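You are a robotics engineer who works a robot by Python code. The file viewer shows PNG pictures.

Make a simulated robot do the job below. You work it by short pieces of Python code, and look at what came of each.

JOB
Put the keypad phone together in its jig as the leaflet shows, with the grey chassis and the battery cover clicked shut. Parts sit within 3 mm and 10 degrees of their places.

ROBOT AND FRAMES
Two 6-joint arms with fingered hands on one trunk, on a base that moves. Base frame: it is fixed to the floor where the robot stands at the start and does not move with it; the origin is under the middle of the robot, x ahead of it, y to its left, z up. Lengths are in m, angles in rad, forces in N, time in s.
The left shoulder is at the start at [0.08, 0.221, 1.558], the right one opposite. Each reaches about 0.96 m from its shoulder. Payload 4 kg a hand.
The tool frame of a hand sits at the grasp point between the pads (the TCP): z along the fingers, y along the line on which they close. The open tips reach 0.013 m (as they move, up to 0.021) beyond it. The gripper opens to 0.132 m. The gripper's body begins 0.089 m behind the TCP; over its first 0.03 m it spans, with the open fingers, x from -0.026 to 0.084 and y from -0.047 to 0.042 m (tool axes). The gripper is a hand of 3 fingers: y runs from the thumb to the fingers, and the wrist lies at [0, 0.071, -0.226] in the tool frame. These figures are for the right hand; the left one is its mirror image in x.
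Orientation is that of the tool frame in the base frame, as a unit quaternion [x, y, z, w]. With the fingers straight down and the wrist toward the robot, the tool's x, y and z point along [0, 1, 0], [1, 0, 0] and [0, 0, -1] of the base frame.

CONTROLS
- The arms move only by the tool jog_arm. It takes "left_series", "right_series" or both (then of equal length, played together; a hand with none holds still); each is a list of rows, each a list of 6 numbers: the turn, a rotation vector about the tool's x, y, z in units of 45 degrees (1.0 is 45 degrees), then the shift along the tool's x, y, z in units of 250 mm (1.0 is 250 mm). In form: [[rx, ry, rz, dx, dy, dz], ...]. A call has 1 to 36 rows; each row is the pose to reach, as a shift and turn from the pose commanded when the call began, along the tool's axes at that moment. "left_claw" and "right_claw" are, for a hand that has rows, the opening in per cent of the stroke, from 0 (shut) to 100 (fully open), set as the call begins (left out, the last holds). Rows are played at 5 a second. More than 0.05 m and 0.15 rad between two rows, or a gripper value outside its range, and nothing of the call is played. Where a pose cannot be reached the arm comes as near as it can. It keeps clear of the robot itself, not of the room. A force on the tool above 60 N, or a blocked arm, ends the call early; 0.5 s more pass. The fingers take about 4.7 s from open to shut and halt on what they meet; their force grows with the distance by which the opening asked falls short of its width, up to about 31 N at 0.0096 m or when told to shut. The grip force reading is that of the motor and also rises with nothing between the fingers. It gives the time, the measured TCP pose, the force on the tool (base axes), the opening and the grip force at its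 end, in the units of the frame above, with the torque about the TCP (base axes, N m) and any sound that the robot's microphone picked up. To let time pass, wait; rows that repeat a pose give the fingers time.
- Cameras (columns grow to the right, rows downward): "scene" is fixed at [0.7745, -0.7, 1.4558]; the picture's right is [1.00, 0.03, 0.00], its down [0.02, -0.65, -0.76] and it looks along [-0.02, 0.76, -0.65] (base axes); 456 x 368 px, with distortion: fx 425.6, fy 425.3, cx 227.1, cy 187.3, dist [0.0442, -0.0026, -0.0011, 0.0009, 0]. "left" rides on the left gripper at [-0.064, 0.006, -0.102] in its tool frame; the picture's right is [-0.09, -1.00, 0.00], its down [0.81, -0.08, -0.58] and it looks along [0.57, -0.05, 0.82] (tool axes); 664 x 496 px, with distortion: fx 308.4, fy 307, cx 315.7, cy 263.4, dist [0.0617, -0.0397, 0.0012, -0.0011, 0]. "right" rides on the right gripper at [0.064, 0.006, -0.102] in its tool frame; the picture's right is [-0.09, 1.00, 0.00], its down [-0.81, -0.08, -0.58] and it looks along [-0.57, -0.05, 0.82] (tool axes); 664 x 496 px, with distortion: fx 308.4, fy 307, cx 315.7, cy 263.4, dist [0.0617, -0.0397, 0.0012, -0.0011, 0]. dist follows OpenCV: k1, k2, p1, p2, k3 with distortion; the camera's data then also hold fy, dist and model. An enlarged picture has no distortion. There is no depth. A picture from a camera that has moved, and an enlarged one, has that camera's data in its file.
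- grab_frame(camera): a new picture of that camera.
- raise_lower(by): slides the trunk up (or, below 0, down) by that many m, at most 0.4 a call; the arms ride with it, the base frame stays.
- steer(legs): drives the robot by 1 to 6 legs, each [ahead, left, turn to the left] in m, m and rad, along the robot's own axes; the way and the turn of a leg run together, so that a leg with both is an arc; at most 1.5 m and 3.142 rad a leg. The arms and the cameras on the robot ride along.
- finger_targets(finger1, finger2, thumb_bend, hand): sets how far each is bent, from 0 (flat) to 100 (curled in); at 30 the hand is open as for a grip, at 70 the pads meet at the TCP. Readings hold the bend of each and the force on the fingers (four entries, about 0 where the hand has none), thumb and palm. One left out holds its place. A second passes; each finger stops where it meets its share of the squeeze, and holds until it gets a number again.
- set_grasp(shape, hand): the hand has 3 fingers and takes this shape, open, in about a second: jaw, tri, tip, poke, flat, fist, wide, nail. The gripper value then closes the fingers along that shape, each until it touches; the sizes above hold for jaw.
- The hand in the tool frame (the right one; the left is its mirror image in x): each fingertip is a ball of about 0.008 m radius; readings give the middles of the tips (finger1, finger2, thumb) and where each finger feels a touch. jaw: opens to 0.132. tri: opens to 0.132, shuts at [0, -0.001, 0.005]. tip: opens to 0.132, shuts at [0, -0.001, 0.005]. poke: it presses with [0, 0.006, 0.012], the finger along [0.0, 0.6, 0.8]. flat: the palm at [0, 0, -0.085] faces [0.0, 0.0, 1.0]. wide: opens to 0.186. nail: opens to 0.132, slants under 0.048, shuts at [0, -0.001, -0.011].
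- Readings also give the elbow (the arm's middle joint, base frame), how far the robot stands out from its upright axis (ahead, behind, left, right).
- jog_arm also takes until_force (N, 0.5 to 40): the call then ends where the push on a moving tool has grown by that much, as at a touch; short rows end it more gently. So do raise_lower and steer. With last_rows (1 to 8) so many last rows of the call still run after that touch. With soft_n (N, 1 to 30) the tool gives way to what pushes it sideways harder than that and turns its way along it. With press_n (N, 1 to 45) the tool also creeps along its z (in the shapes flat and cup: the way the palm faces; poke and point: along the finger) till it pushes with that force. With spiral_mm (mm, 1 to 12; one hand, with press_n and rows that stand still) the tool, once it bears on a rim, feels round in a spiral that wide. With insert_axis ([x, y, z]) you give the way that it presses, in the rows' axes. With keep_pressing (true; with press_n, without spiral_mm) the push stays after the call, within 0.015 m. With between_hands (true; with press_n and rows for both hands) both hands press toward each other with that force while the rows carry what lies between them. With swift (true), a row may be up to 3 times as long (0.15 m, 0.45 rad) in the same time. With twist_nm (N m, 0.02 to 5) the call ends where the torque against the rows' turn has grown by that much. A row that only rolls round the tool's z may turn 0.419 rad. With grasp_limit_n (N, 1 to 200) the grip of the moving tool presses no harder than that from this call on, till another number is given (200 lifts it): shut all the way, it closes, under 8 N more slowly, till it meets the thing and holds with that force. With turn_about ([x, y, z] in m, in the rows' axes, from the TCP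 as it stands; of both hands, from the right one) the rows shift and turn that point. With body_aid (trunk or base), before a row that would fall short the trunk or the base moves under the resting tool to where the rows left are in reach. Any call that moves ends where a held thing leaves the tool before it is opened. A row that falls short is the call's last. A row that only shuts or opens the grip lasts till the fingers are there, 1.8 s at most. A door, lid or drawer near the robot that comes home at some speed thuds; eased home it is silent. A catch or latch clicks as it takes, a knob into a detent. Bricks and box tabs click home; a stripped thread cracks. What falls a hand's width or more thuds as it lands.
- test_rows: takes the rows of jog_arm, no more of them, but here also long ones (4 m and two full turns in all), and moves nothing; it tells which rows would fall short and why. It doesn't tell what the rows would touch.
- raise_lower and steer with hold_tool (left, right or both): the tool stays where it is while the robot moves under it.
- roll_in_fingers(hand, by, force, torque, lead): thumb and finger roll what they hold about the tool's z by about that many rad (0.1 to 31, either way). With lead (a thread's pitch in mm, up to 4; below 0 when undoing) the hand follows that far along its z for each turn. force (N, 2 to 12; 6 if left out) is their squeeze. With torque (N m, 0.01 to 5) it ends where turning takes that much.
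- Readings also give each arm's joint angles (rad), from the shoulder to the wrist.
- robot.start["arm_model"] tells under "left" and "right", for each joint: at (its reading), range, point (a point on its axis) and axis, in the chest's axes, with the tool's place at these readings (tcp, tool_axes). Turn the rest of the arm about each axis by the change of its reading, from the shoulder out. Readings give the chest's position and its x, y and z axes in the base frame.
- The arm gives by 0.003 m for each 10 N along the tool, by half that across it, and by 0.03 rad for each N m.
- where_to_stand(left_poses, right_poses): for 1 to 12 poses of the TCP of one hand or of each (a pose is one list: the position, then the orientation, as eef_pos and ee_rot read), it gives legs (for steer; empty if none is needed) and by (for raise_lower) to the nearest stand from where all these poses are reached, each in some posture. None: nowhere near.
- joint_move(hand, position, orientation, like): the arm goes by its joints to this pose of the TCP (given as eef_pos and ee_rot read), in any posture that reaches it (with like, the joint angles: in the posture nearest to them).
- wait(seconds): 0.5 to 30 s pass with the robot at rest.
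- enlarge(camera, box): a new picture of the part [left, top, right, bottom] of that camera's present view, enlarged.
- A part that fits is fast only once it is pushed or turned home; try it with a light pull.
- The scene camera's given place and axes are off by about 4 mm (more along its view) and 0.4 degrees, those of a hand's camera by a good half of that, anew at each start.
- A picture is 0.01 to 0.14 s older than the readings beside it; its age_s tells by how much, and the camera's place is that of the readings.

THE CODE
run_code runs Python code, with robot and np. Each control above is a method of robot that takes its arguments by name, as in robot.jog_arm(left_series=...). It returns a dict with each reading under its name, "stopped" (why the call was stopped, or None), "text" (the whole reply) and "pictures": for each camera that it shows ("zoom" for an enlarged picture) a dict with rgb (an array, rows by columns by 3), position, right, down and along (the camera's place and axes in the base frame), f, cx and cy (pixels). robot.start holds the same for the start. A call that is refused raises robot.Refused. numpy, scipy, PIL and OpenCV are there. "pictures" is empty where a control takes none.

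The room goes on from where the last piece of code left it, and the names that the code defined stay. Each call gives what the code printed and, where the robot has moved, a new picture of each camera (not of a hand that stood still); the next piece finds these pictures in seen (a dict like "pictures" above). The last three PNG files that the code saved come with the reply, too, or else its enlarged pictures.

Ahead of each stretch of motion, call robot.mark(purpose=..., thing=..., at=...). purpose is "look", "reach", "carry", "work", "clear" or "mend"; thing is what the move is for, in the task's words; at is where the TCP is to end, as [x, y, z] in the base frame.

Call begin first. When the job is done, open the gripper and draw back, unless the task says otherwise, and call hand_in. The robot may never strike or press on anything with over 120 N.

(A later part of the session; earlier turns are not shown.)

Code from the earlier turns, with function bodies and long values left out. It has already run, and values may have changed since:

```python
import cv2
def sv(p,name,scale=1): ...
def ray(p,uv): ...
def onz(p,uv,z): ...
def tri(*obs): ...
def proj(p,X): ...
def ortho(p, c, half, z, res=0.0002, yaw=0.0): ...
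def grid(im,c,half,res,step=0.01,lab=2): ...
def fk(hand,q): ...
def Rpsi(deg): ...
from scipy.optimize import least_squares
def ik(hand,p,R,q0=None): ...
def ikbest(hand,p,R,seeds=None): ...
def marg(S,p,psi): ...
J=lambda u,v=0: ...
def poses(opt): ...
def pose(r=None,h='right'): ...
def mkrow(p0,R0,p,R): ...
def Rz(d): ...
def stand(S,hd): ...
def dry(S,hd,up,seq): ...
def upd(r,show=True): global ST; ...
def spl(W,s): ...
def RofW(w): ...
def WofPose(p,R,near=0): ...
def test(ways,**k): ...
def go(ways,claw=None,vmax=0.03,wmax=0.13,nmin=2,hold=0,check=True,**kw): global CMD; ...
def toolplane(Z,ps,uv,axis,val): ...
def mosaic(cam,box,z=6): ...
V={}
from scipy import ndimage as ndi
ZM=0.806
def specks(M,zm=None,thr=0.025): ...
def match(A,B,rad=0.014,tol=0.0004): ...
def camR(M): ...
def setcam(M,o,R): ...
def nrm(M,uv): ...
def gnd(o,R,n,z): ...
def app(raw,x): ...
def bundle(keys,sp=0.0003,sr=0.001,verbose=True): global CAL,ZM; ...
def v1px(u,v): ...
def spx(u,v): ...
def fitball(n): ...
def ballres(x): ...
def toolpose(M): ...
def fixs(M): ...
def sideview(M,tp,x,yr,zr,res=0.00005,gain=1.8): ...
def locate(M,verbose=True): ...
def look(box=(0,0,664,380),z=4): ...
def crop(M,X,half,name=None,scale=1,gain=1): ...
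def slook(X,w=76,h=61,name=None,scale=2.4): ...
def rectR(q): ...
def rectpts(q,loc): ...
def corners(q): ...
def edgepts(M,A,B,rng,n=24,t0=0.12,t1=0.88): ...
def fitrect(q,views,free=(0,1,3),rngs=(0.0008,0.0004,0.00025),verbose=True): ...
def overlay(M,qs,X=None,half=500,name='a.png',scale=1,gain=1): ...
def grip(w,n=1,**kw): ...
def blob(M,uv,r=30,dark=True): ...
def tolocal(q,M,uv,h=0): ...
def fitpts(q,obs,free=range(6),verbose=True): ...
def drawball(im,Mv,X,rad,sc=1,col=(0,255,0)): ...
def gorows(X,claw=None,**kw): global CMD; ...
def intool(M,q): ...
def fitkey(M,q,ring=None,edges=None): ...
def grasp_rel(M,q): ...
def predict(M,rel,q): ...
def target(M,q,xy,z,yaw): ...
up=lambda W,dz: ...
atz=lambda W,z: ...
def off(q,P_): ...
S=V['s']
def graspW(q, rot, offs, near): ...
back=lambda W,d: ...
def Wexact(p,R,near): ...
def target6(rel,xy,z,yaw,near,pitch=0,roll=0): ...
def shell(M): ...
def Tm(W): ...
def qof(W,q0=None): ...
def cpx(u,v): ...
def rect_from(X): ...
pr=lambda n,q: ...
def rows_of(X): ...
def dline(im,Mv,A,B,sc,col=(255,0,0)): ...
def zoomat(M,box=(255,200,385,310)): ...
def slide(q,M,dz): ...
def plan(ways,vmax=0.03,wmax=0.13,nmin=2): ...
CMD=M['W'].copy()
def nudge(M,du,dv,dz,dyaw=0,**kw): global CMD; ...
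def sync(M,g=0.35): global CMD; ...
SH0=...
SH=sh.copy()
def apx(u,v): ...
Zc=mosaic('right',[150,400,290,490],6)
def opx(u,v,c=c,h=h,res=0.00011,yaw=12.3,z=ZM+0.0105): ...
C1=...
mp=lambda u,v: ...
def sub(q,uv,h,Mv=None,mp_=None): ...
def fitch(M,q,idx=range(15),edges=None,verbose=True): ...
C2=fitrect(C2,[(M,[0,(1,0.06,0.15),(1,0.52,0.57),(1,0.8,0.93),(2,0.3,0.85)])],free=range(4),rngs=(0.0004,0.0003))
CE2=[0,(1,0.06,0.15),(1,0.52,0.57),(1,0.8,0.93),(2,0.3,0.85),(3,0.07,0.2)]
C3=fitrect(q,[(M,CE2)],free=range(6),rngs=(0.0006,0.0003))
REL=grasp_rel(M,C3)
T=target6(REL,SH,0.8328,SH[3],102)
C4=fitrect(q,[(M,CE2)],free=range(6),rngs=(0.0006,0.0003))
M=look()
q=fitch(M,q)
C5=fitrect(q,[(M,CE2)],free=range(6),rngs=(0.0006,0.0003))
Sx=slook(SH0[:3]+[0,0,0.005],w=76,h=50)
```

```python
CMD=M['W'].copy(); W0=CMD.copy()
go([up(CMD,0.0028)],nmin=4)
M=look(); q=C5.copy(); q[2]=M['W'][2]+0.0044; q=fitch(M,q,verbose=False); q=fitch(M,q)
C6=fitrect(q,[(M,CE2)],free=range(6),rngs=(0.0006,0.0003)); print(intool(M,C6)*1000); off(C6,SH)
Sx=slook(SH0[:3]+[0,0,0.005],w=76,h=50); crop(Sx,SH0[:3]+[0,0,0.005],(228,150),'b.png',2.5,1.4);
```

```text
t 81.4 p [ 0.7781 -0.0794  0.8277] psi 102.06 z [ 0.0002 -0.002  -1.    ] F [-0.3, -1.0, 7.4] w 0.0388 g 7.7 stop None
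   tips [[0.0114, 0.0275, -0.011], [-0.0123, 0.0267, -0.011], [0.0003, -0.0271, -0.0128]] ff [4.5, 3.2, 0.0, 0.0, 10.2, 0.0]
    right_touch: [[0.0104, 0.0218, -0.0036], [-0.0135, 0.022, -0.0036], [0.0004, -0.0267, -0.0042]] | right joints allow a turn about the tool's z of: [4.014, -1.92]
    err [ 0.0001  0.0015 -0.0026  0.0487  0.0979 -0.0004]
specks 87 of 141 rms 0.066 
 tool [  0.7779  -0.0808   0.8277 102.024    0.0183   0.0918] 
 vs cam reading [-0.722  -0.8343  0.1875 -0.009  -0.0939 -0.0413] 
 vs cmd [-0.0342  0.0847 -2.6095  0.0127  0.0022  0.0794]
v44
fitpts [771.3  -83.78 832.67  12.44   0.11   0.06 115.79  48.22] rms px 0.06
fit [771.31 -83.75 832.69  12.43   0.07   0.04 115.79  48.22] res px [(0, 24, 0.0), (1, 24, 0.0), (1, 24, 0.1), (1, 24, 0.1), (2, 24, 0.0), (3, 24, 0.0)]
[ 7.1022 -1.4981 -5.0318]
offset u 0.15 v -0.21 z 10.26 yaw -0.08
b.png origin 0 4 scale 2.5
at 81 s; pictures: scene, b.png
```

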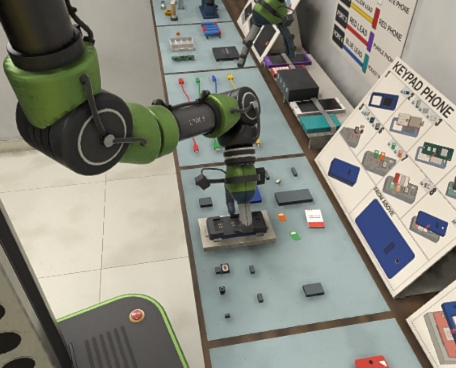

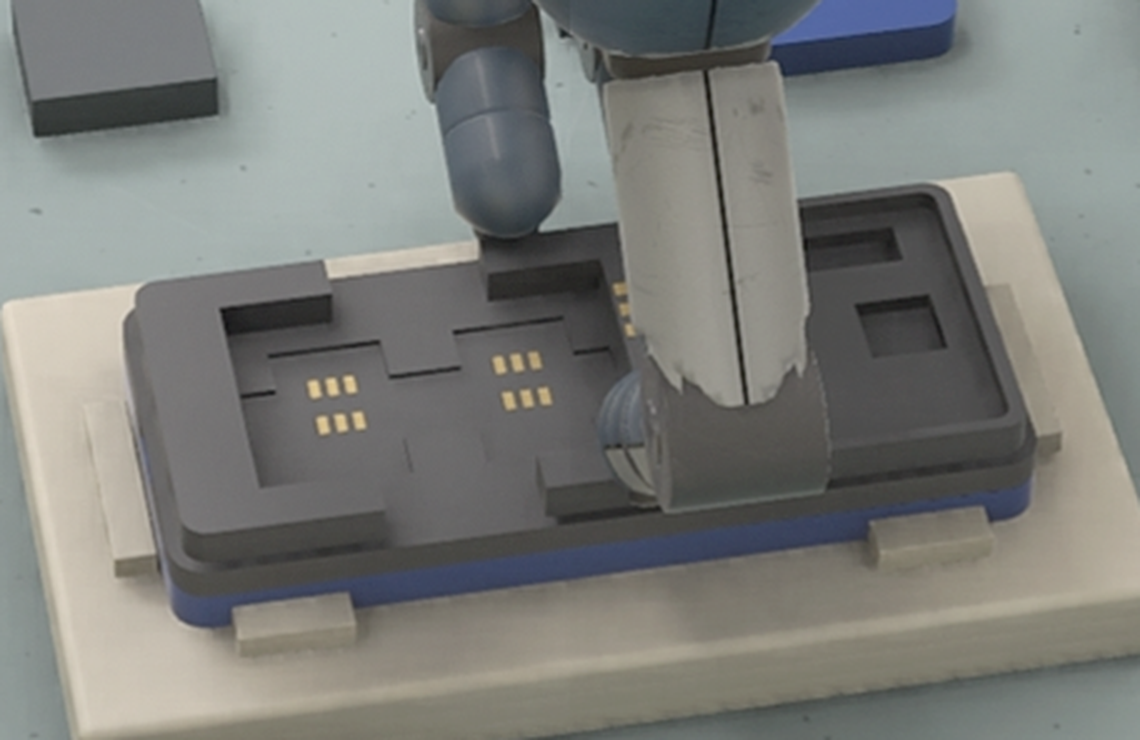

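```python
CMD=up(M['W'],-0.0022)
go([atz(CMD,0.8299)],nmin=5)
M=look(); q=C5.copy(); q[2]=M['W'][2]+0.0042; q=fitch(M,q,verbose=False); q=fitch(M,q)
C6=fitrect(q,[(M,CE2)],free=range(6),rngs=(0.0008,0.0003)); print(intool(M,C6)*1000); off(C6,SH)
Sx=slook(SH0[:3]+[0,0,0.005],w=76,h=50); crop(Sx,SH0[:3]+[0,0,0.005],(228,150),'b.png',2.5,1.4);
```

```text
t 82.5 p [ 0.7774 -0.0808  0.8278] psi 102.06 z [-0.002  -0.0002 -1.    ] F [1.2, 0.6, -1.3] w 0.0376 g 7.7 stop None
   tips [[0.0114, 0.0275, -0.011], [-0.0123, 0.0267, -0.011], [0.0003, -0.0271, -0.0128]] ff [3.7, 2.6, 0.1, 0.0, 6.7, 0.0]
    right_touch: [[0.0099, 0.0236, -0.0034], [-0.0127, 0.0236, -0.002], [0.0011, -0.0259, -0.0028]] | right joints allow a turn about the tool's z of: [4.014, -1.92]
    err [-0.0005  0.     -0.0021  0.036  -0.0304  0.0222]
specks 88 of 146 rms 0.064 
 tool [  0.7775  -0.0814   0.8285 102.0539  -0.0629   0.1904] 
 vs cam reading [ 0.0113 -1.2049  1.0753  0.049   0.018   0.0182] 
 vs cmd [-0.4028 -0.5799 -1.4248  0.0299 -0.0812  0.0985]
v45
fitpts [770.86 -84.1  832.94  12.43   0.11   0.06 115.79  48.22] rms px 0.12
fit [770.87 -84.08 832.92  12.46  -0.06   0.25 115.79  48.22] res px [(0, 24, 0.0), (1, 24, 0.1), (1, 24, 0.1), (1, 24, 0.1), (2, 24, 0.0), (3, 24, 0.0)]
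[ 7.0901 -1.2398 -4.4225]
offset u -0.35 v -0.44 z 10.49 yaw -0.06
b.png origin 0 4 scale 2.5
at 83 s; pictures: scene, b.png
```

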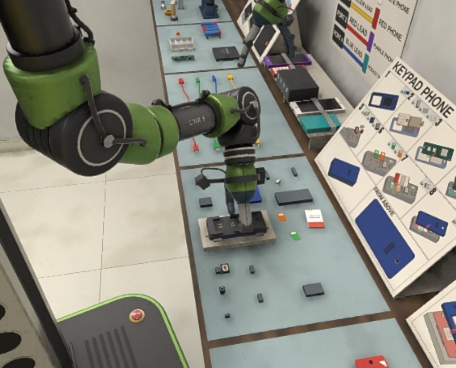

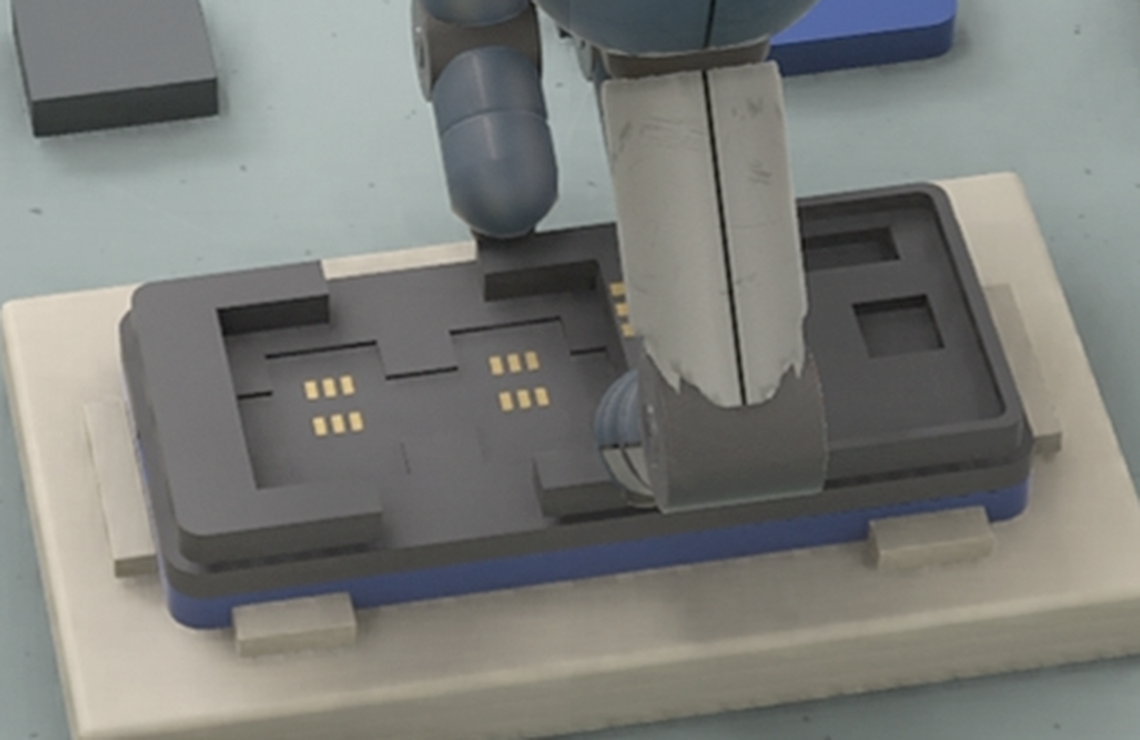

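```python
sync(M,0.6); Sprev=Sx
go([np.r_[CMD[:2]+[0.0001,0],CMD[2]+0.0012,CMD[3:]]],nmin=4)
M=look(); q=C5.copy(); q[2]=M['W'][2]+0.0042; q=fitch(M,q,verbose=False); q=fitch(M,q)
C6=fitrect(q,[(M,CE2)],free=range(6),rngs=(0.0008,0.0003)); print(intool(M,C6)*1000); off(C6,SH)
Sx=slook(SH0[:3]+[0,0,0.005],w=76,h=50)
sv(np.vstack([Sprev['rgb'][150:280,30:440],Sx['rgb'][150:280,30:440]]),'b.png',3)
```

```text
t 83.4 p [ 0.7781 -0.0801  0.8313] psi 102.06 z [-0.002  -0.0002 -1.    ] F [-0.5, 2.3, -1.9] w 0.0372 g 7.2 stop None
   tips [[0.0114, 0.0275, -0.011], [-0.0123, 0.0267, -0.011], [0.0003, -0.0271, -0.0128]] ff [4.1, 2.8, 0.1, 0.0, 6.3, 0.0]
    right_touch: [[0.0103, 0.0231, -0.0027], [-0.0131, 0.0234, -0.0031], [0.001, -0.0262, -0.0032]] | right joints allow a turn about the tool's z of: [4.014, -1.92]
    err [ 0.0003  0.0011  0.0011  0.0151  0.0265 -0.0468]
specks 91 of 140 rms 0.058 
 tool [  0.778   -0.0814   0.8299 102.0555  -0.1288   0.1955] 
 vs cam reading [-0.7335 -0.2766  1.0758  0.0272 -0.1062  0.0853] 
 vs cmd [ 0.2206 -0.2562 -0.3945  0.0106 -0.0902  0.0347]
v46
fitpts [771.32 -84.03 834.22  12.42   0.11   0.06 115.79  48.22] rms px 0.10
fit [771.33 -84.01 834.22  12.46   0.02   0.33 115.79  48.22] res px [(0, 24, 0.0), (1, 24, 0.1), (1, 24, 0.1), (1, 24, 0.1), (2, 24, 0.0), (3, 24, 0.0)]
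[ 7.094  -1.1405 -4.3517]
offset u 0.11 v -0.48 z 11.79 yaw -0.06
at 83 s; pictures: scene, b.png
```

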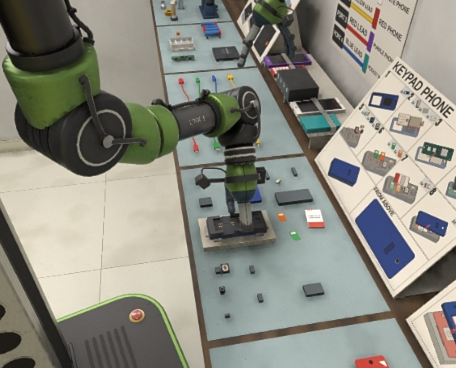

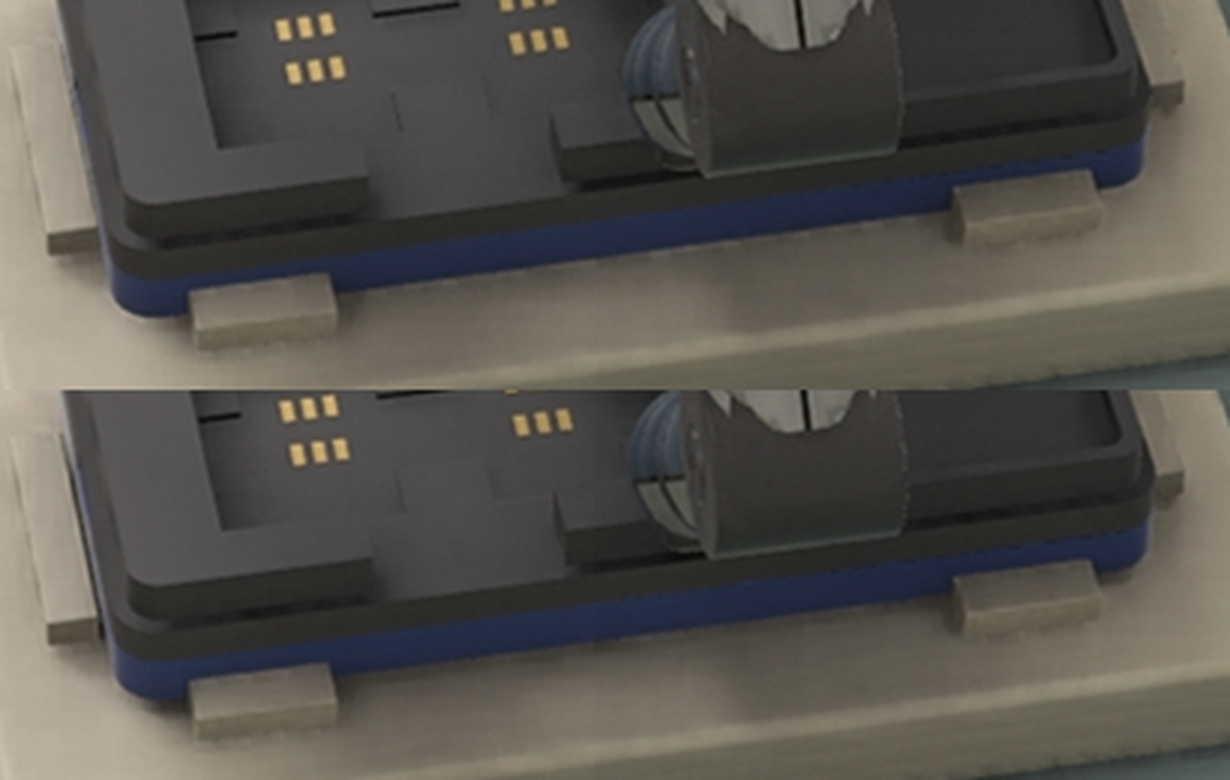

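```python
sync(M,0.5)
robot.mark(purpose='clear',thing='grey chassis',at=[CMD[0],CMD[1],0.8282])
go([np.r_[CMD[0]-0.0001,CMD[1]+0.0003,0.8281,CMD[3:]]],nmin=4)
grip(0.0455); M=look(); sync(M)
q=fitch(M,C5,verbose=False); q=fitch(M,q); CH_=fitrect(q,[(M,CE2)],free=range(6),rngs=(0.0005,0.0003)); off(CH_,SH)
X=np.array([tri((S,a),(V['v0'],b))[0] for a,b in [((288,649),(457,190)),((298,697),(443,327)),((250,702),(348,357)),((243,654),(356,222))]])
SK=rect_from(X); pr('spk',SK)
SK=fitrect(SK,[(S,[0,3]),(V['v0'],[0,1,3]),(V['v41'],[0,1]),(V['v36'],[0,1])],free=(0,1,2,3,6,7),rngs=(0.0005,0.0003))
X=np.array([tri((S,(np.array(a)+.5)/2.2-.5+[130,580]),(V['v0'],b))[0] for a,b in [((299,458),(342,600)),((310,515),(338,652)),((239,523),(282,667)),((229,467),(284,616))]])
CM=rect_from(X); pr('cam',CM)
CM=fitrect(CM,[(S,[0,3]),(V['v0'],[0,1]),(V['v6'],[1,2])],free=(0,1,2,3,6,7),rngs=(0.0005,0.0003))
print('block',[Rz(-SK[3])@(onz(V['v0'],uv,ZM+0.008)-SK[:3])*1000 for uv in [(285,301),(343,281),(338,363),(281,378)]])
overlay(V['v41'],[SK],half=(220,220),scale=2,gain=1.5); overlay(V['v0'],[CM,SK],half=(120,120),scale=3,name='b.png')
kb=SK.copy(); kb[2]=ZM; overlay(V['v6'],[CM],half=(150,150),scale=2.5,name='c.png',gain=1.5);
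```

```text
t 84.3 p [ 0.7775 -0.0808  0.828 ] psi 102.06 z [-0.002  -0.0002 -1.    ] F [0.0, 1.1, 1.0] w 0.0372 g 8.2 stop None
   tips [[0.0114, 0.0275, -0.011], [-0.0123, 0.0267, -0.011], [0.0003, -0.0271, -0.0128]] ff [4.0, 2.8, 0.1, 0.1, 7.1, 0.0]
    right_touch: [[0.0104, 0.0236, -0.0025], [-0.0133, 0.0231, -0.0033], [0.0012, -0.0264, -0.0032]] | right joints allow a turn about the tool's z of: [4.014, -1.92]
    err [-0.0003  0.0002 -0.0001  0.0077  0.0897 -0.0711]
t 85.4 p [ 0.7786 -0.0803  0.8282] psi 102.06 z [-0.002  -0.0002 -1.    ] F [-0.5, 1.0, 0.3] w 0.0447 g 0.0 stop None
   tips [[0.0118, 0.0316, -0.0118], [-0.0124, 0.0311, -0.0107], [-0.0002, -0.0305, -0.0125]] ff [0.1, 0.0, 0.0, 0.0, 0.0, 0.0]
    right_mean force: [0.1, 0.51, 0.19] | right joints allow a turn about the tool's z of: [4.014, -1.92]
specks 89 of 144 rms 0.063 
 tool [  0.7783  -0.0812   0.8278 102.0442  -0.0951   0.168 ] 
 vs cam reading [-1.0809  0.6169  0.8242  0.0842 -0.1755  0.1242] 
 vs cmd [ 0.5255 -0.2654 -0.3162 -0.0081  0.0066 -0.017 ]
v47
fitpts [771.14 -83.99 832.79  12.48   0.11   0.06 115.79  48.22] rms px 0.10
fit [771.14 -83.96 832.79  12.46  -0.05  -0.04 115.79  48.22] res px [(0, 24, 0.0), (1, 24, 0.0), (1, 24, 0.1), (1, 24, 0.0), (2, 24, 0.1), (3, 24, 0.0)]
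offset u -0.06 v -0.39 z 10.36 yaw -0.05
spk [ 751.6 -181.3  807.2   11.     0.     0.    15.    19.7]
fit [ 791.63 -172.59  807.07   12.38    0.      0.    -67.15   19.96] res px [(0, 24, 0.0), (3, 24, 0.2), (0, 24, 0.1), (1, 24, 0.1), (3, 24, 0.1), (0, 24, 0.1), (1, 24, 0.0), (0, 24, 0.1), (1, 24, 0.1)]
cam [ 748.3 -236.3  815.5   11.1    0.     0.     9.8    9.6]
fit [ 748.4  -236.32  815.36   12.29    0.      0.      9.74    9.71] res px [(0, 24, 0.0), (3, 24, 0.0), (0, 24, 0.0), (1, 24, 0.0), (1, 24, 0.0), (2, 21, 0.0)]
block [array([-60.2433,   2.6357,   3.1251]), array([-51.4814,   2.7578,   3.1251]), array([-51.4422,  -9.3856,   3.1251]), array([-60.3726,  -8.8771,   3.1251])]
a.png origin 252 677 scale 2
b.png origin 190 513 scale 3
c.png origin 2420 901 scale 2.5
at 85 s; pictures: scene, right, a.png, b.png, c.png
```

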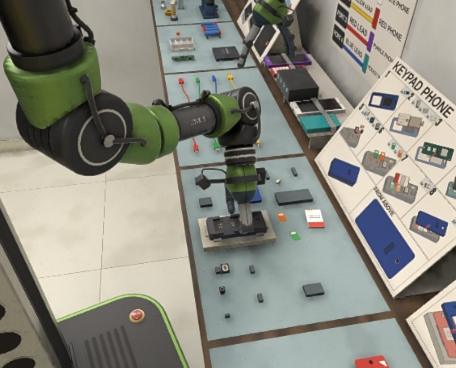

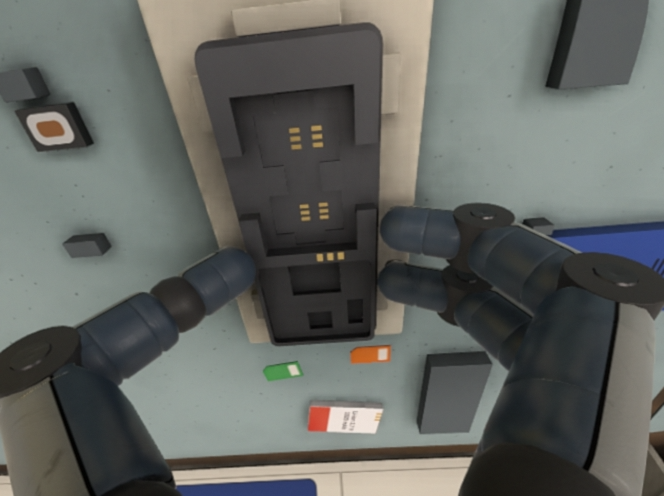

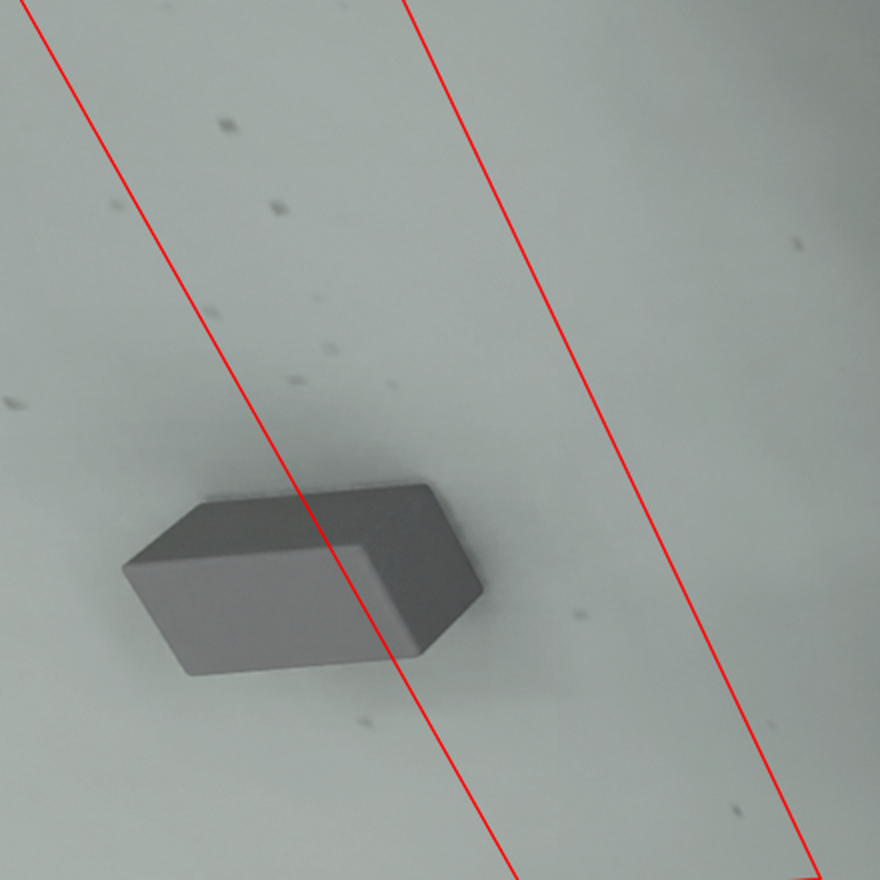

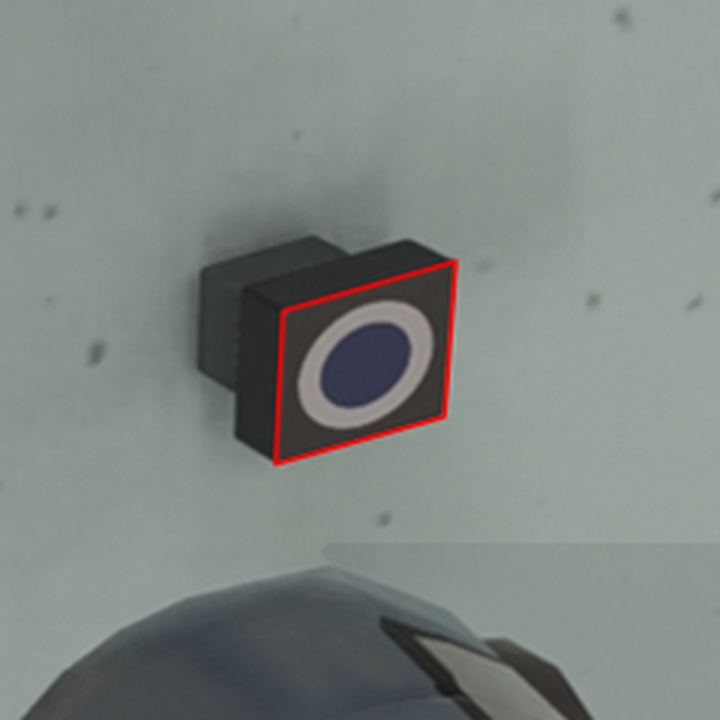

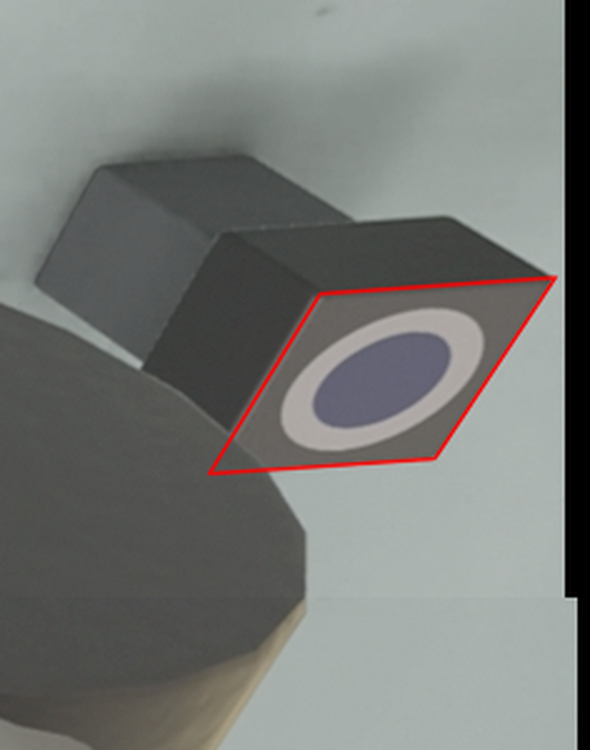

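```python
SK=np.array([0.7516,-0.1813,0.8071,12.38,0,0,0.015,0.0199])
SK=fitrect(SK,[(S,[0,3]),(V['v0'],[0,1,2,3]),(V['v41'],[0,1,2,3]),(V['v36'],[0,1,2,3])],free=(0,1,2,3,6,7),rngs=(0.0005,0.0003))
Sx=slook(SH0[:3]+[0,0,0.005],w=76,h=50)
def child(q,loc): # loc: u,v,h,L,W
    return np.r_[rectpts(q,loc[:3])[0],q[3:6],loc[3:5]]
def locof(q,c): return np.r_[rectR(q).T@(c[:3]-q[:3]),c[6:]]
PK={}
Mv=V['v39']
for k,l,es in [('spk',[0.0213,0,-0.0031,0.0157,0.0207],[(Mv,[0,1,3]),(S,[0,1]),(Zc,[1,2])]),('cam',[0.0457,0,-0.0031,0.0105,0.0105],[(Mv,[0,1,2,3]),(S,[0,1]),(Zc,[1,2])]),('mot',[0.0418,0.016,-0.0031,0.0145,0.0066],[(Mv,[0,1,2,3]),(S,[0,1]),(Zc,[1,2])]),('bay',[-0.0198,0,0,0.0535,0.0346],[(Mv,[0,2,(1,0.03,0.25),(1,0.75,0.97),(3,0.03,0.25),(3,0.75,0.97)]),(S,[0,(1,0.03,0.25)])])]:
    c_=fitrect(child(C1,l),es,free=(0,1,2,6,7),rngs=(0.0006,0.0003)); PK[k]=locof(C1,c_); print(k,PK[k]*1000)
print('simG',sub(C1,[(303,259),(569,232),(578,396),(334,420)],-0.0056,Mv))
print('simO',sub(C1,[(352,510),(582,490),(589,613),(376,631)],-0.0056,Mv))
overlay(M,[child(CH_,PK[k]) for k in ('spk','cam','mot')],X=child(CH_,PK['spk'])[:3]+[0.008,0,0],half=(260,200),scale=2.2,gain=2)
overlay(Sx,[child(CH_,PK[k]) for k in ('spk','cam','mot','bay')],X=SH0[:3]+[0,0,0.005],half=(228,150),scale=2.5,gain=1.6,name='b.png');
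```

```text
fit [ 751.54 -181.4   807.2    12.37    0.      0.     14.86   19.75] res px [(0, 24, 0.0), (3, 24, 0.2), (0, 24, 0.2), (1, 24, 0.2), (2, 24, 0.5), (3, 24, 0.9), (0, 24, 0.0), (1, 24, 0.0), (2, 24, 0.0), (3, 24, 0.1), (0, 24, 0.0), (1, 24, 0.2), (2, 24, 0.3), (3, 24, 0.1)]
fit [ 962.98 -132.54  811.02  103.35   -0.06   -0.08   15.57   20.66] res px [(0, 24, 0.2), (1, 24, 0.1), (3, 24, 0.1), (0, 24, 0.3), (1, 24, 0.0), (1, 24, 0.2), (2, 24, 0.0)]
spk [21.9204 -0.0268 -2.9694 15.5655 20.6647]
fit [ 957.48 -109.3   810.9   103.35   -0.06   -0.08   10.68   10.76] res px [(0, 24, 0.1), (1, 24, 0.1), (2, 24, 0.3), (3, 24, 0.0), (0, 24, 0.2), (1, 24, 0.0), (1, 24, 0.8), (2, 24, 0.3)]
cam [45.8048 -0.0392 -3.1154 10.6839 10.7598]
fit [ 942.92 -116.89  810.93  103.35   -0.06   -0.08   14.64    6.77] res px [(0, 24, 0.0), (1, 24, 0.1), (2, 24, 0.2), (3, 24, 0.1), (0, 24, 0.2), (1, 24, 0.2), (1, 24, 0.5), (2, 22, 0.4)]
mot [41.78   15.8816 -3.0564 14.6418  6.7677]
fit [ 972.58 -173.27  814.16  103.35   -0.06   -0.08   53.45   34.6 ] res px [(0, 24, 0.1), (2, 24, 0.0), (1, 24, 0.2), (1, 24, 0.1), (3, 24, 0.3), (3, 24, 0.2), (0, 24, 0.3), (1, 24, 0.2)]
bay [-19.9217   0.0323   0.2106  53.4479  34.5975]
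simG [[-40.6, -12.7], [-40.6, 12.9], [-25.0, 12.9], [-24.9, -12.8]]
simO [[-14.8, -12.8], [-14.7, 12.8], [0.8, 12.9], [0.8, -12.8]]
a.png origin 992 976 scale 2.2
b.png origin 0 4 scale 2.5
at 85 s; pictures: a.png, b.png
```

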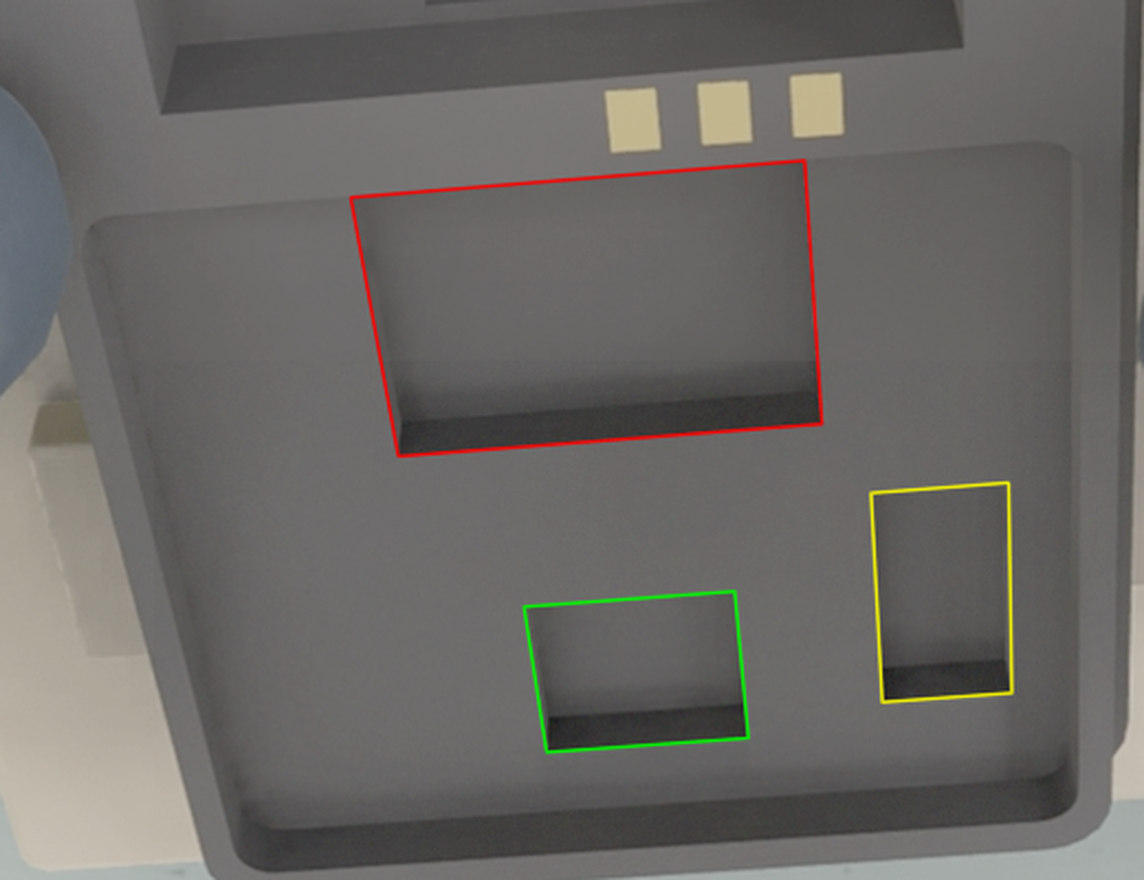

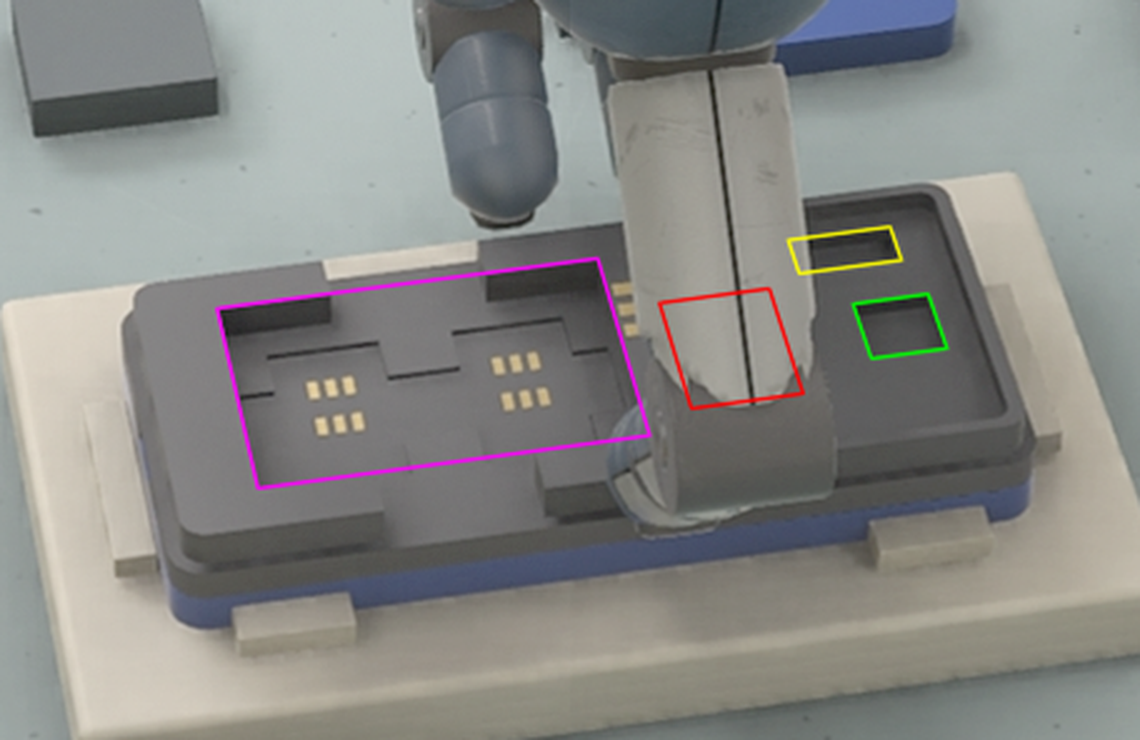

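```python
G=graspW(SK,90,[0.007,-0.0013,-0.0044],102); print(G)
robot.mark(purpose='reach',thing='loudspeaker',at=list(G[:3]))
ways=[atz(CMD,0.858),atz(G,0.858),G]
if test(ways,vmax=0.016):
    X=plan(ways,0.016)
    gorows(X[:2])
    gorows(X[2:],claw=0.0205)
    M=look(); sync(M); print(intool(M,SK)*1000); overlay(M,[SK],half=(400,300),scale=1.3,gain=1.6)
```

```text
[  0.7581  -0.1786   0.8028 102.3736   0.       0.    ]
13 rows: every row is in reach
t 86.3 p [ 0.7751 -0.0848  0.8433] psi 102.06 z [-0.002  -0.0002 -1.    ] F [0.0, 0.2, -0.3] w 0.0449 g 0.0 stop None
   tips [[0.0118, 0.0316, -0.0118], [-0.0124, 0.0311, -0.0107], [-0.0002, -0.0305, -0.0125]] ff [0.0, 0.0, 0.1, 0.1, 0.0, 0.0]
    right joints allow a turn about the tool's z of: [0.698, -1.92]
    err [-0.0021  0.0003  0.0005 -0.0001  0.081  -0.052 ]
t 88.9 p [ 0.7595 -0.1779  0.8037] psi 102.52 z [ 0.0018  0.0022 -1.    ] F [0.3, -0.3, 0.0] w 0.0208 g 0.1 stop None
   tips [[0.0121, 0.0184, -0.0101], [-0.0128, 0.0177, -0.0113], [-0.0007, -0.0191, -0.0119]] ff [0.0, 0.0, 0.1, 0.0, 0.0, 0.0]
    right joints allow a turn about the tool's z of: [4.189, -1.571]
    err [ 0.0014  0.0007  0.0009  0.1422 -0.1014 -0.1264]
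specks 89 of 137 rms 0.054 
 tool [  0.7592  -0.1783   0.8033 102.556   -0.0995  -0.2079] 
 vs cam reading [ 0.9505 -0.0343  1.269   0.041  -0.075  -0.087 ] 
 vs cmd [ 1.1322  0.2988  0.503   0.1823 -0.0995 -0.2079]
v48
[ 8.16   -1.3165 -3.9289]
a.png origin 835 638 scale 1.3
at 89 s; pictures: scene, right, a.png
```

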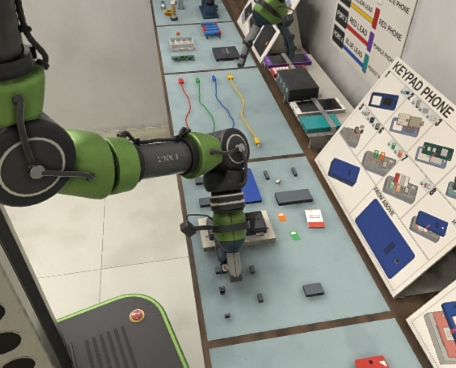

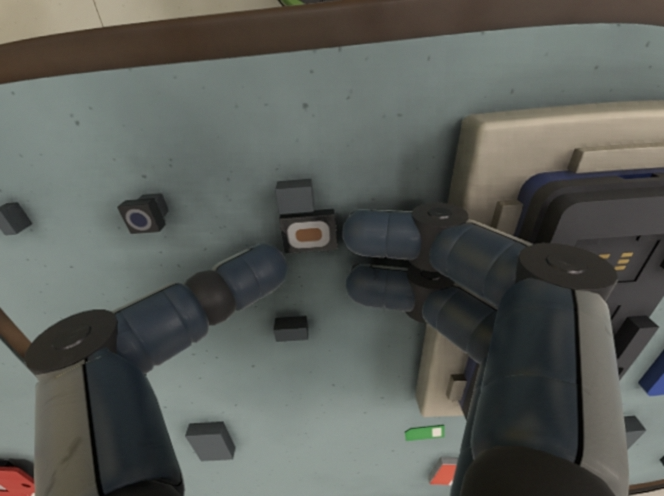

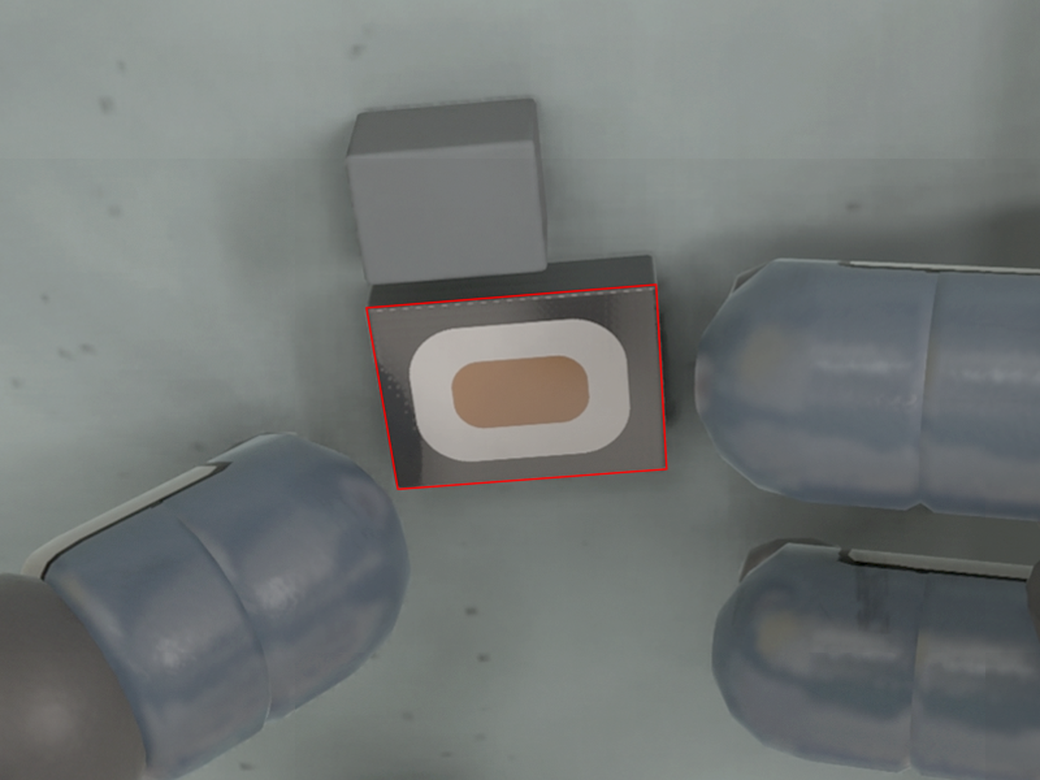

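```python
T=CMD.copy(); T[:3]+=np.array([-0.0005,-0.0001,-0.0005])
gorows([T,T],claw=0.006,grasp_limit_n=4)
M=look(); sync(M); Z6=zoomat(M,(250,190,390,300))
q=SK.copy(); q[:3]=rectpts(SK,[0,0.0008])[0]
SKE=[2,(0,0.08,0.55),(1,0.55,0.92),(3,0.03,0.12)]
S2=fitrect(q,[(Z6,SKE)],free=(0,1,3),rngs=(0.0012,0.0005,0.0003)); print(intool(M,S2)*1000); overlay(Z6,[S2],half=(350,250),scale=1.4,gain=1.8);
```

```text
t 89.9 p [ 0.7592 -0.1784  0.8035] psi 102.52 z [ 0.0018  0.0022 -1.    ] F [0.3, 0.0, 1.0] w 0.01 g 4.3 stop None
   tips [[0.0125, 0.0138, -0.0101], [-0.012, 0.011, -0.0115], [0.0002, -0.0129, -0.0123]] ff [3.0, 0.1, 0.1, 0.1, 3.8, 0.0]
    right_touch: [[0.0063, 0.009, -0.0028], -, [0.0036, -0.011, -0.0027]] | right joints allow a turn about the tool's z of: [4.189, -1.571]
    err [ 0.0012  0.0002  0.001   0.0146 -0.0318  0.0191]
specks 82 of 118 rms 0.055 
 tool [  0.7589  -0.1788   0.8031 102.5674  -0.0732  -0.1846] 
 vs cam reading [ 0.9565  0.0818  1.2411  0.0437 -0.0757 -0.0873] 
 vs cmd [ 0.9102 -0.1359  0.5755  0.0662 -0.0035 -0.0391]
v49
fit [ 751.39 -181.08  807.2    16.56    0.      0.     14.86   19.75] res px [(2, 24, 0.3), (0, 20, 3.3), (1, 24, 0.2), (3, 24, 3.4)]
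[ 7.8304 -0.6213 -4.1745]
a.png origin 15 23 scale 1.4
at 90 s; pictures: scene, right, a.png
```

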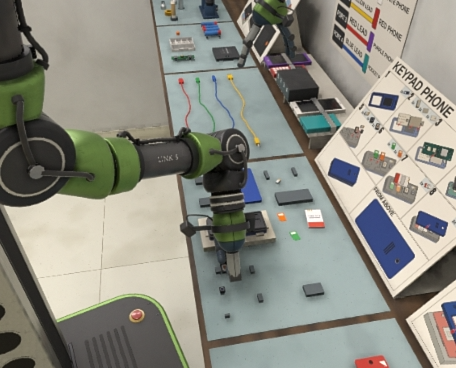

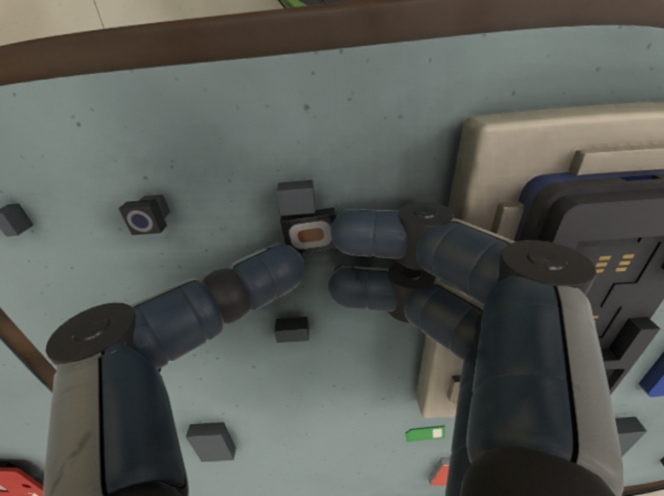

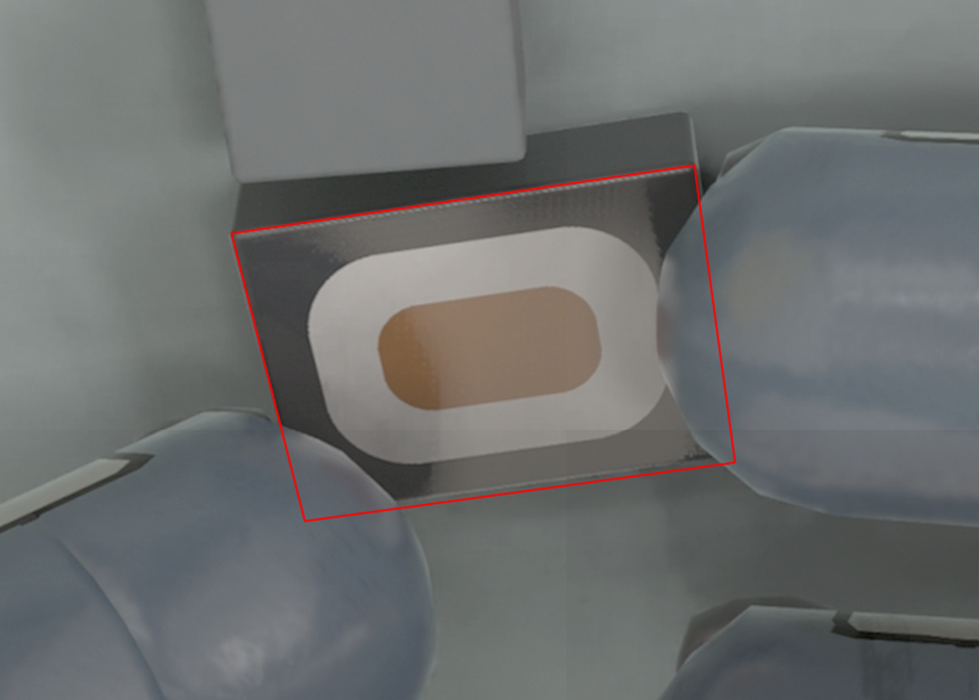

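```python
def seg(A,B,t0=0.1,t1=0.9,n=16):
    A,B=np.array(A,float),np.array(B,float); t=np.linspace(t0,t1,n)[:,None]; return np.c_[A+(B-A)*t,np.tile((B-A)/np.linalg.norm(B-A),(n,1))]
def boxedge(q,e,t0=0.1,t1=0.9,h=0,n=16):
    c=np.array([[1,1],[1,-1],[-1,-1],[-1,1]])*q[6:8]/2; return seg(np.r_[c[e],h],np.r_[c[(e+1)%4],h],t0,t1,n)
def snap(M,q,T,rng):
    R=rectR(q); X=q[:3]+T[:,:3]@R.T; c=proj(M,X); t=proj(M,X+1e-4*T[:,3:]@R.T)-c; t/=np.linalg.norm(t,axis=1)[:,None]; nn=np.c_[-t[:,1],t[:,0]]
    pxm=M['f']/np.linalg.norm(q[:3]-M['position']); r=max(rng*pxm,2.5); s=np.arange(-r,r,0.25); out=np.full((len(T),2),np.nan)
    for i in range(len(T)):
        g=(c[i]+s[:,None,None]*nn[i]+np.arange(-2,3)[None,:,None]*t[i]).astype(np.float32)
        p_=cv2.remap(M['rgb'],g[...,0],g[...,1],cv2.INTER_LINEAR).astype(float).mean(1)
        gr=np.linalg.norm(ndi.gaussian_filter1d(p_,4,axis=0,order=1),axis=1); j=gr.argmax()
        if 1<j<len(s)-2 and gr[j]>0.25: out[i]=c[i]+s[j]*nn[i]
    return out,nn
def track(q,vt,free=range(6),rngs=(0.0008,0.0004,0.00025),prior=None,verbose=True):
    q=np.array(q,float); q0=q.copy(); free=list(free); prior=np.array(prior if prior is not None else [.003,.003,.003,10,10,10])
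    for rng in rngs:
        obs=[]
        for Mv,T in vt:
            o,nn=snap(Mv,q,T,rng); k=~np.isnan(o[:,0]); obs.append((Mv,T[k],o[k],nn[k]))
        def f(x):
            qq=q.copy(); qq[free]=x; return np.concatenate([((proj(Mv,rectpts(qq,T[:,:3]))-o)*nn).sum(1) for Mv,T,o,nn in obs]+[((qq-q0)[:6]/prior)[free]])
        s=least_squares(f,q[free],loss='cauchy',f_scale=1.0,x_scale=np.array([1e-3]*3+[1]*3)[free]); q[free]=s.x
    if verbose: print('track',np.round(q[:6]*[1e3,1e3,1e3,1,1,1],2),'n',len(s.fun),'med %.2f p90 %.2f'%(np.median(abs(s.fun)),np.percentile(abs(s.fun),90)))
    return q
def learn(M,q,T,rng=0.0005):
    o,_=snap(M,q,T,rng); k=~np.isnan(o[:,0]); T=T[k].copy(); T[:,:3]=[tolocal(q,M,uv,h) for uv,h in zip(o[k],T[:,2])]; return T
def rrect(L,W,r,n=48,c=(0,0),h=0):
    P_=[]
    for k,(a,b) in enumerate([(1,1),(-1,1),(-1,-1),(1,-1)]):
        for t in np.linspace(0,np.pi/2,20): P_.append([a*(L/2-r)+r*np.cos(t+k*np.pi/2),b*(W/2-r)+r*np.sin(t+k*np.pi/2)])
    P_=np.array(P_+P_[:1]); s=np.r_[0,np.cumsum(np.linalg.norm(np.diff(P_,axis=0),axis=1))]; u=np.linspace(0,s[-1],n,endpoint=False)
    f=lambda u:np.c_[np.interp(u,s,P_[:,0]),np.interp(u,s,P_[:,1])]; X=f(u); t=f(u+1e-5)-X; t/=np.linalg.norm(t,axis=1)[:,None]
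    return np.c_[X+c,np.full(n,h),t,np.zeros(n)]
def showT(M,q,T,half,name='a.png',scale=1.4,gain=1.8,extra=[]):
    M_=dict(M); im=((M['rgb']/255.)**(1/gain)*255).astype(np.uint8)
    for p in proj(M,rectpts(q,T[:,:3])): cv2.circle(im,tuple(np.round(p*16).astype(int)),14,(255,0,0),-1,cv2.LINE_AA,4)
    for e in extra: cv2.polylines(im,[np.round(proj(M,corners(e))*16).astype(np.int32)],True,(0,255,0),1,cv2.LINE_AA,4)
    M_['rgb']=im; crop(M_,q[:3],half,name,scale)
Mv=V['v48']
TS=np.r_[learn(Mv,SK,rrect(0.0112,0.0156,0.0038,h=0.0001)),learn(Mv,SK,rrect(0.0056,0.0098,0.0025,24,h=0.0001)),boxedge(SK,2),boxedge(SK,0,0.12,0.65),boxedge(SK,1,0.5,0.9,n=8),boxedge(SK,2,0.7,0.95,-0.0049,10)]
S2=track(S2,[(Z6,TS)]); print(intool(M,S2)*1000); showT(Z6,S2,TS,(300,220),'b.png')
REL=grasp_rel(M,S2); PS=child(CH_,PK['spk'])
T=target(M,S2,PS,0.8395,CH_[3]); T[4:]=0; print(T)
robot.mark(purpose='carry',thing='loudspeaker',at=[T[0],T[1],0.829])
go([atz(CMD,0.858),atz(T,0.856),T],vmax=0.011)
M=look(); sync(M); Z6=zoomat(M,(250,190,390,300)); TS2=np.r_[TS,boxedge(SK,2,0.1,0.7,-0.0049,14)]
S3=track(predict(M,REL,S2),[(Z6,TS2)]); print(intool(M,S3)*1000); off(S3,PS); showT(Z6,S3,TS2,(300,220),extra=[PS])
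```

```text
track [ 751.2  -181.1   807.21   16.44    1.99   -0.04] n 128 med 0.45 p90 1.04
[ 8.012  -0.5955 -4.1839]
b.png origin 65 50 scale 1.4
[ 0.8004 -0.0775  0.8353 98.5876  0.      0.    ]
t 93.9 p [ 0.7988 -0.076   0.8346] psi 98.83 z [-0.0038 -0.0023 -1.    ] F [0.1, -0.1, -0.3] w 0.0085 g 3.4 stop None
   tips [[0.0125, 0.0138, -0.0101], [-0.012, 0.011, -0.0115], [0.0002, -0.0129, -0.0123]] ff [2.9, 0.0, 0.0, 0.1, 3.0, 0.0]
    right_touch: [[0.006, 0.0094, -0.0027], -, [0.0044, -0.0113, -0.0021]] | right joints allow a turn about the tool's z of: [4.014, -2.094]
    err [-0.0016  0.0015 -0.0007  0.2449  0.0966  0.2373]
specks 117 of 163 rms 0.068 
 tool [ 0.8    -0.077   0.8349 98.7399  0.1082  0.3182] 
 vs cam reading [-0.0663 -0.98    0.6571  0.0651  0.0447  0.0141] 
 vs cmd [-0.4088  0.5152 -0.4171  0.1523  0.1082  0.3182]
v50
track [792.05 -78.67 839.25  13.14   4.58   1.34] n 142 med 0.32 p90 1.05
[ 8.1326 -0.4963 -4.2757]
offset u -0.37 v 0.69 z 9.40 yaw 0.68
a.png origin 66 49 scale 1.4
at 94 s; pictures: scene, right, b.png, a.png
```

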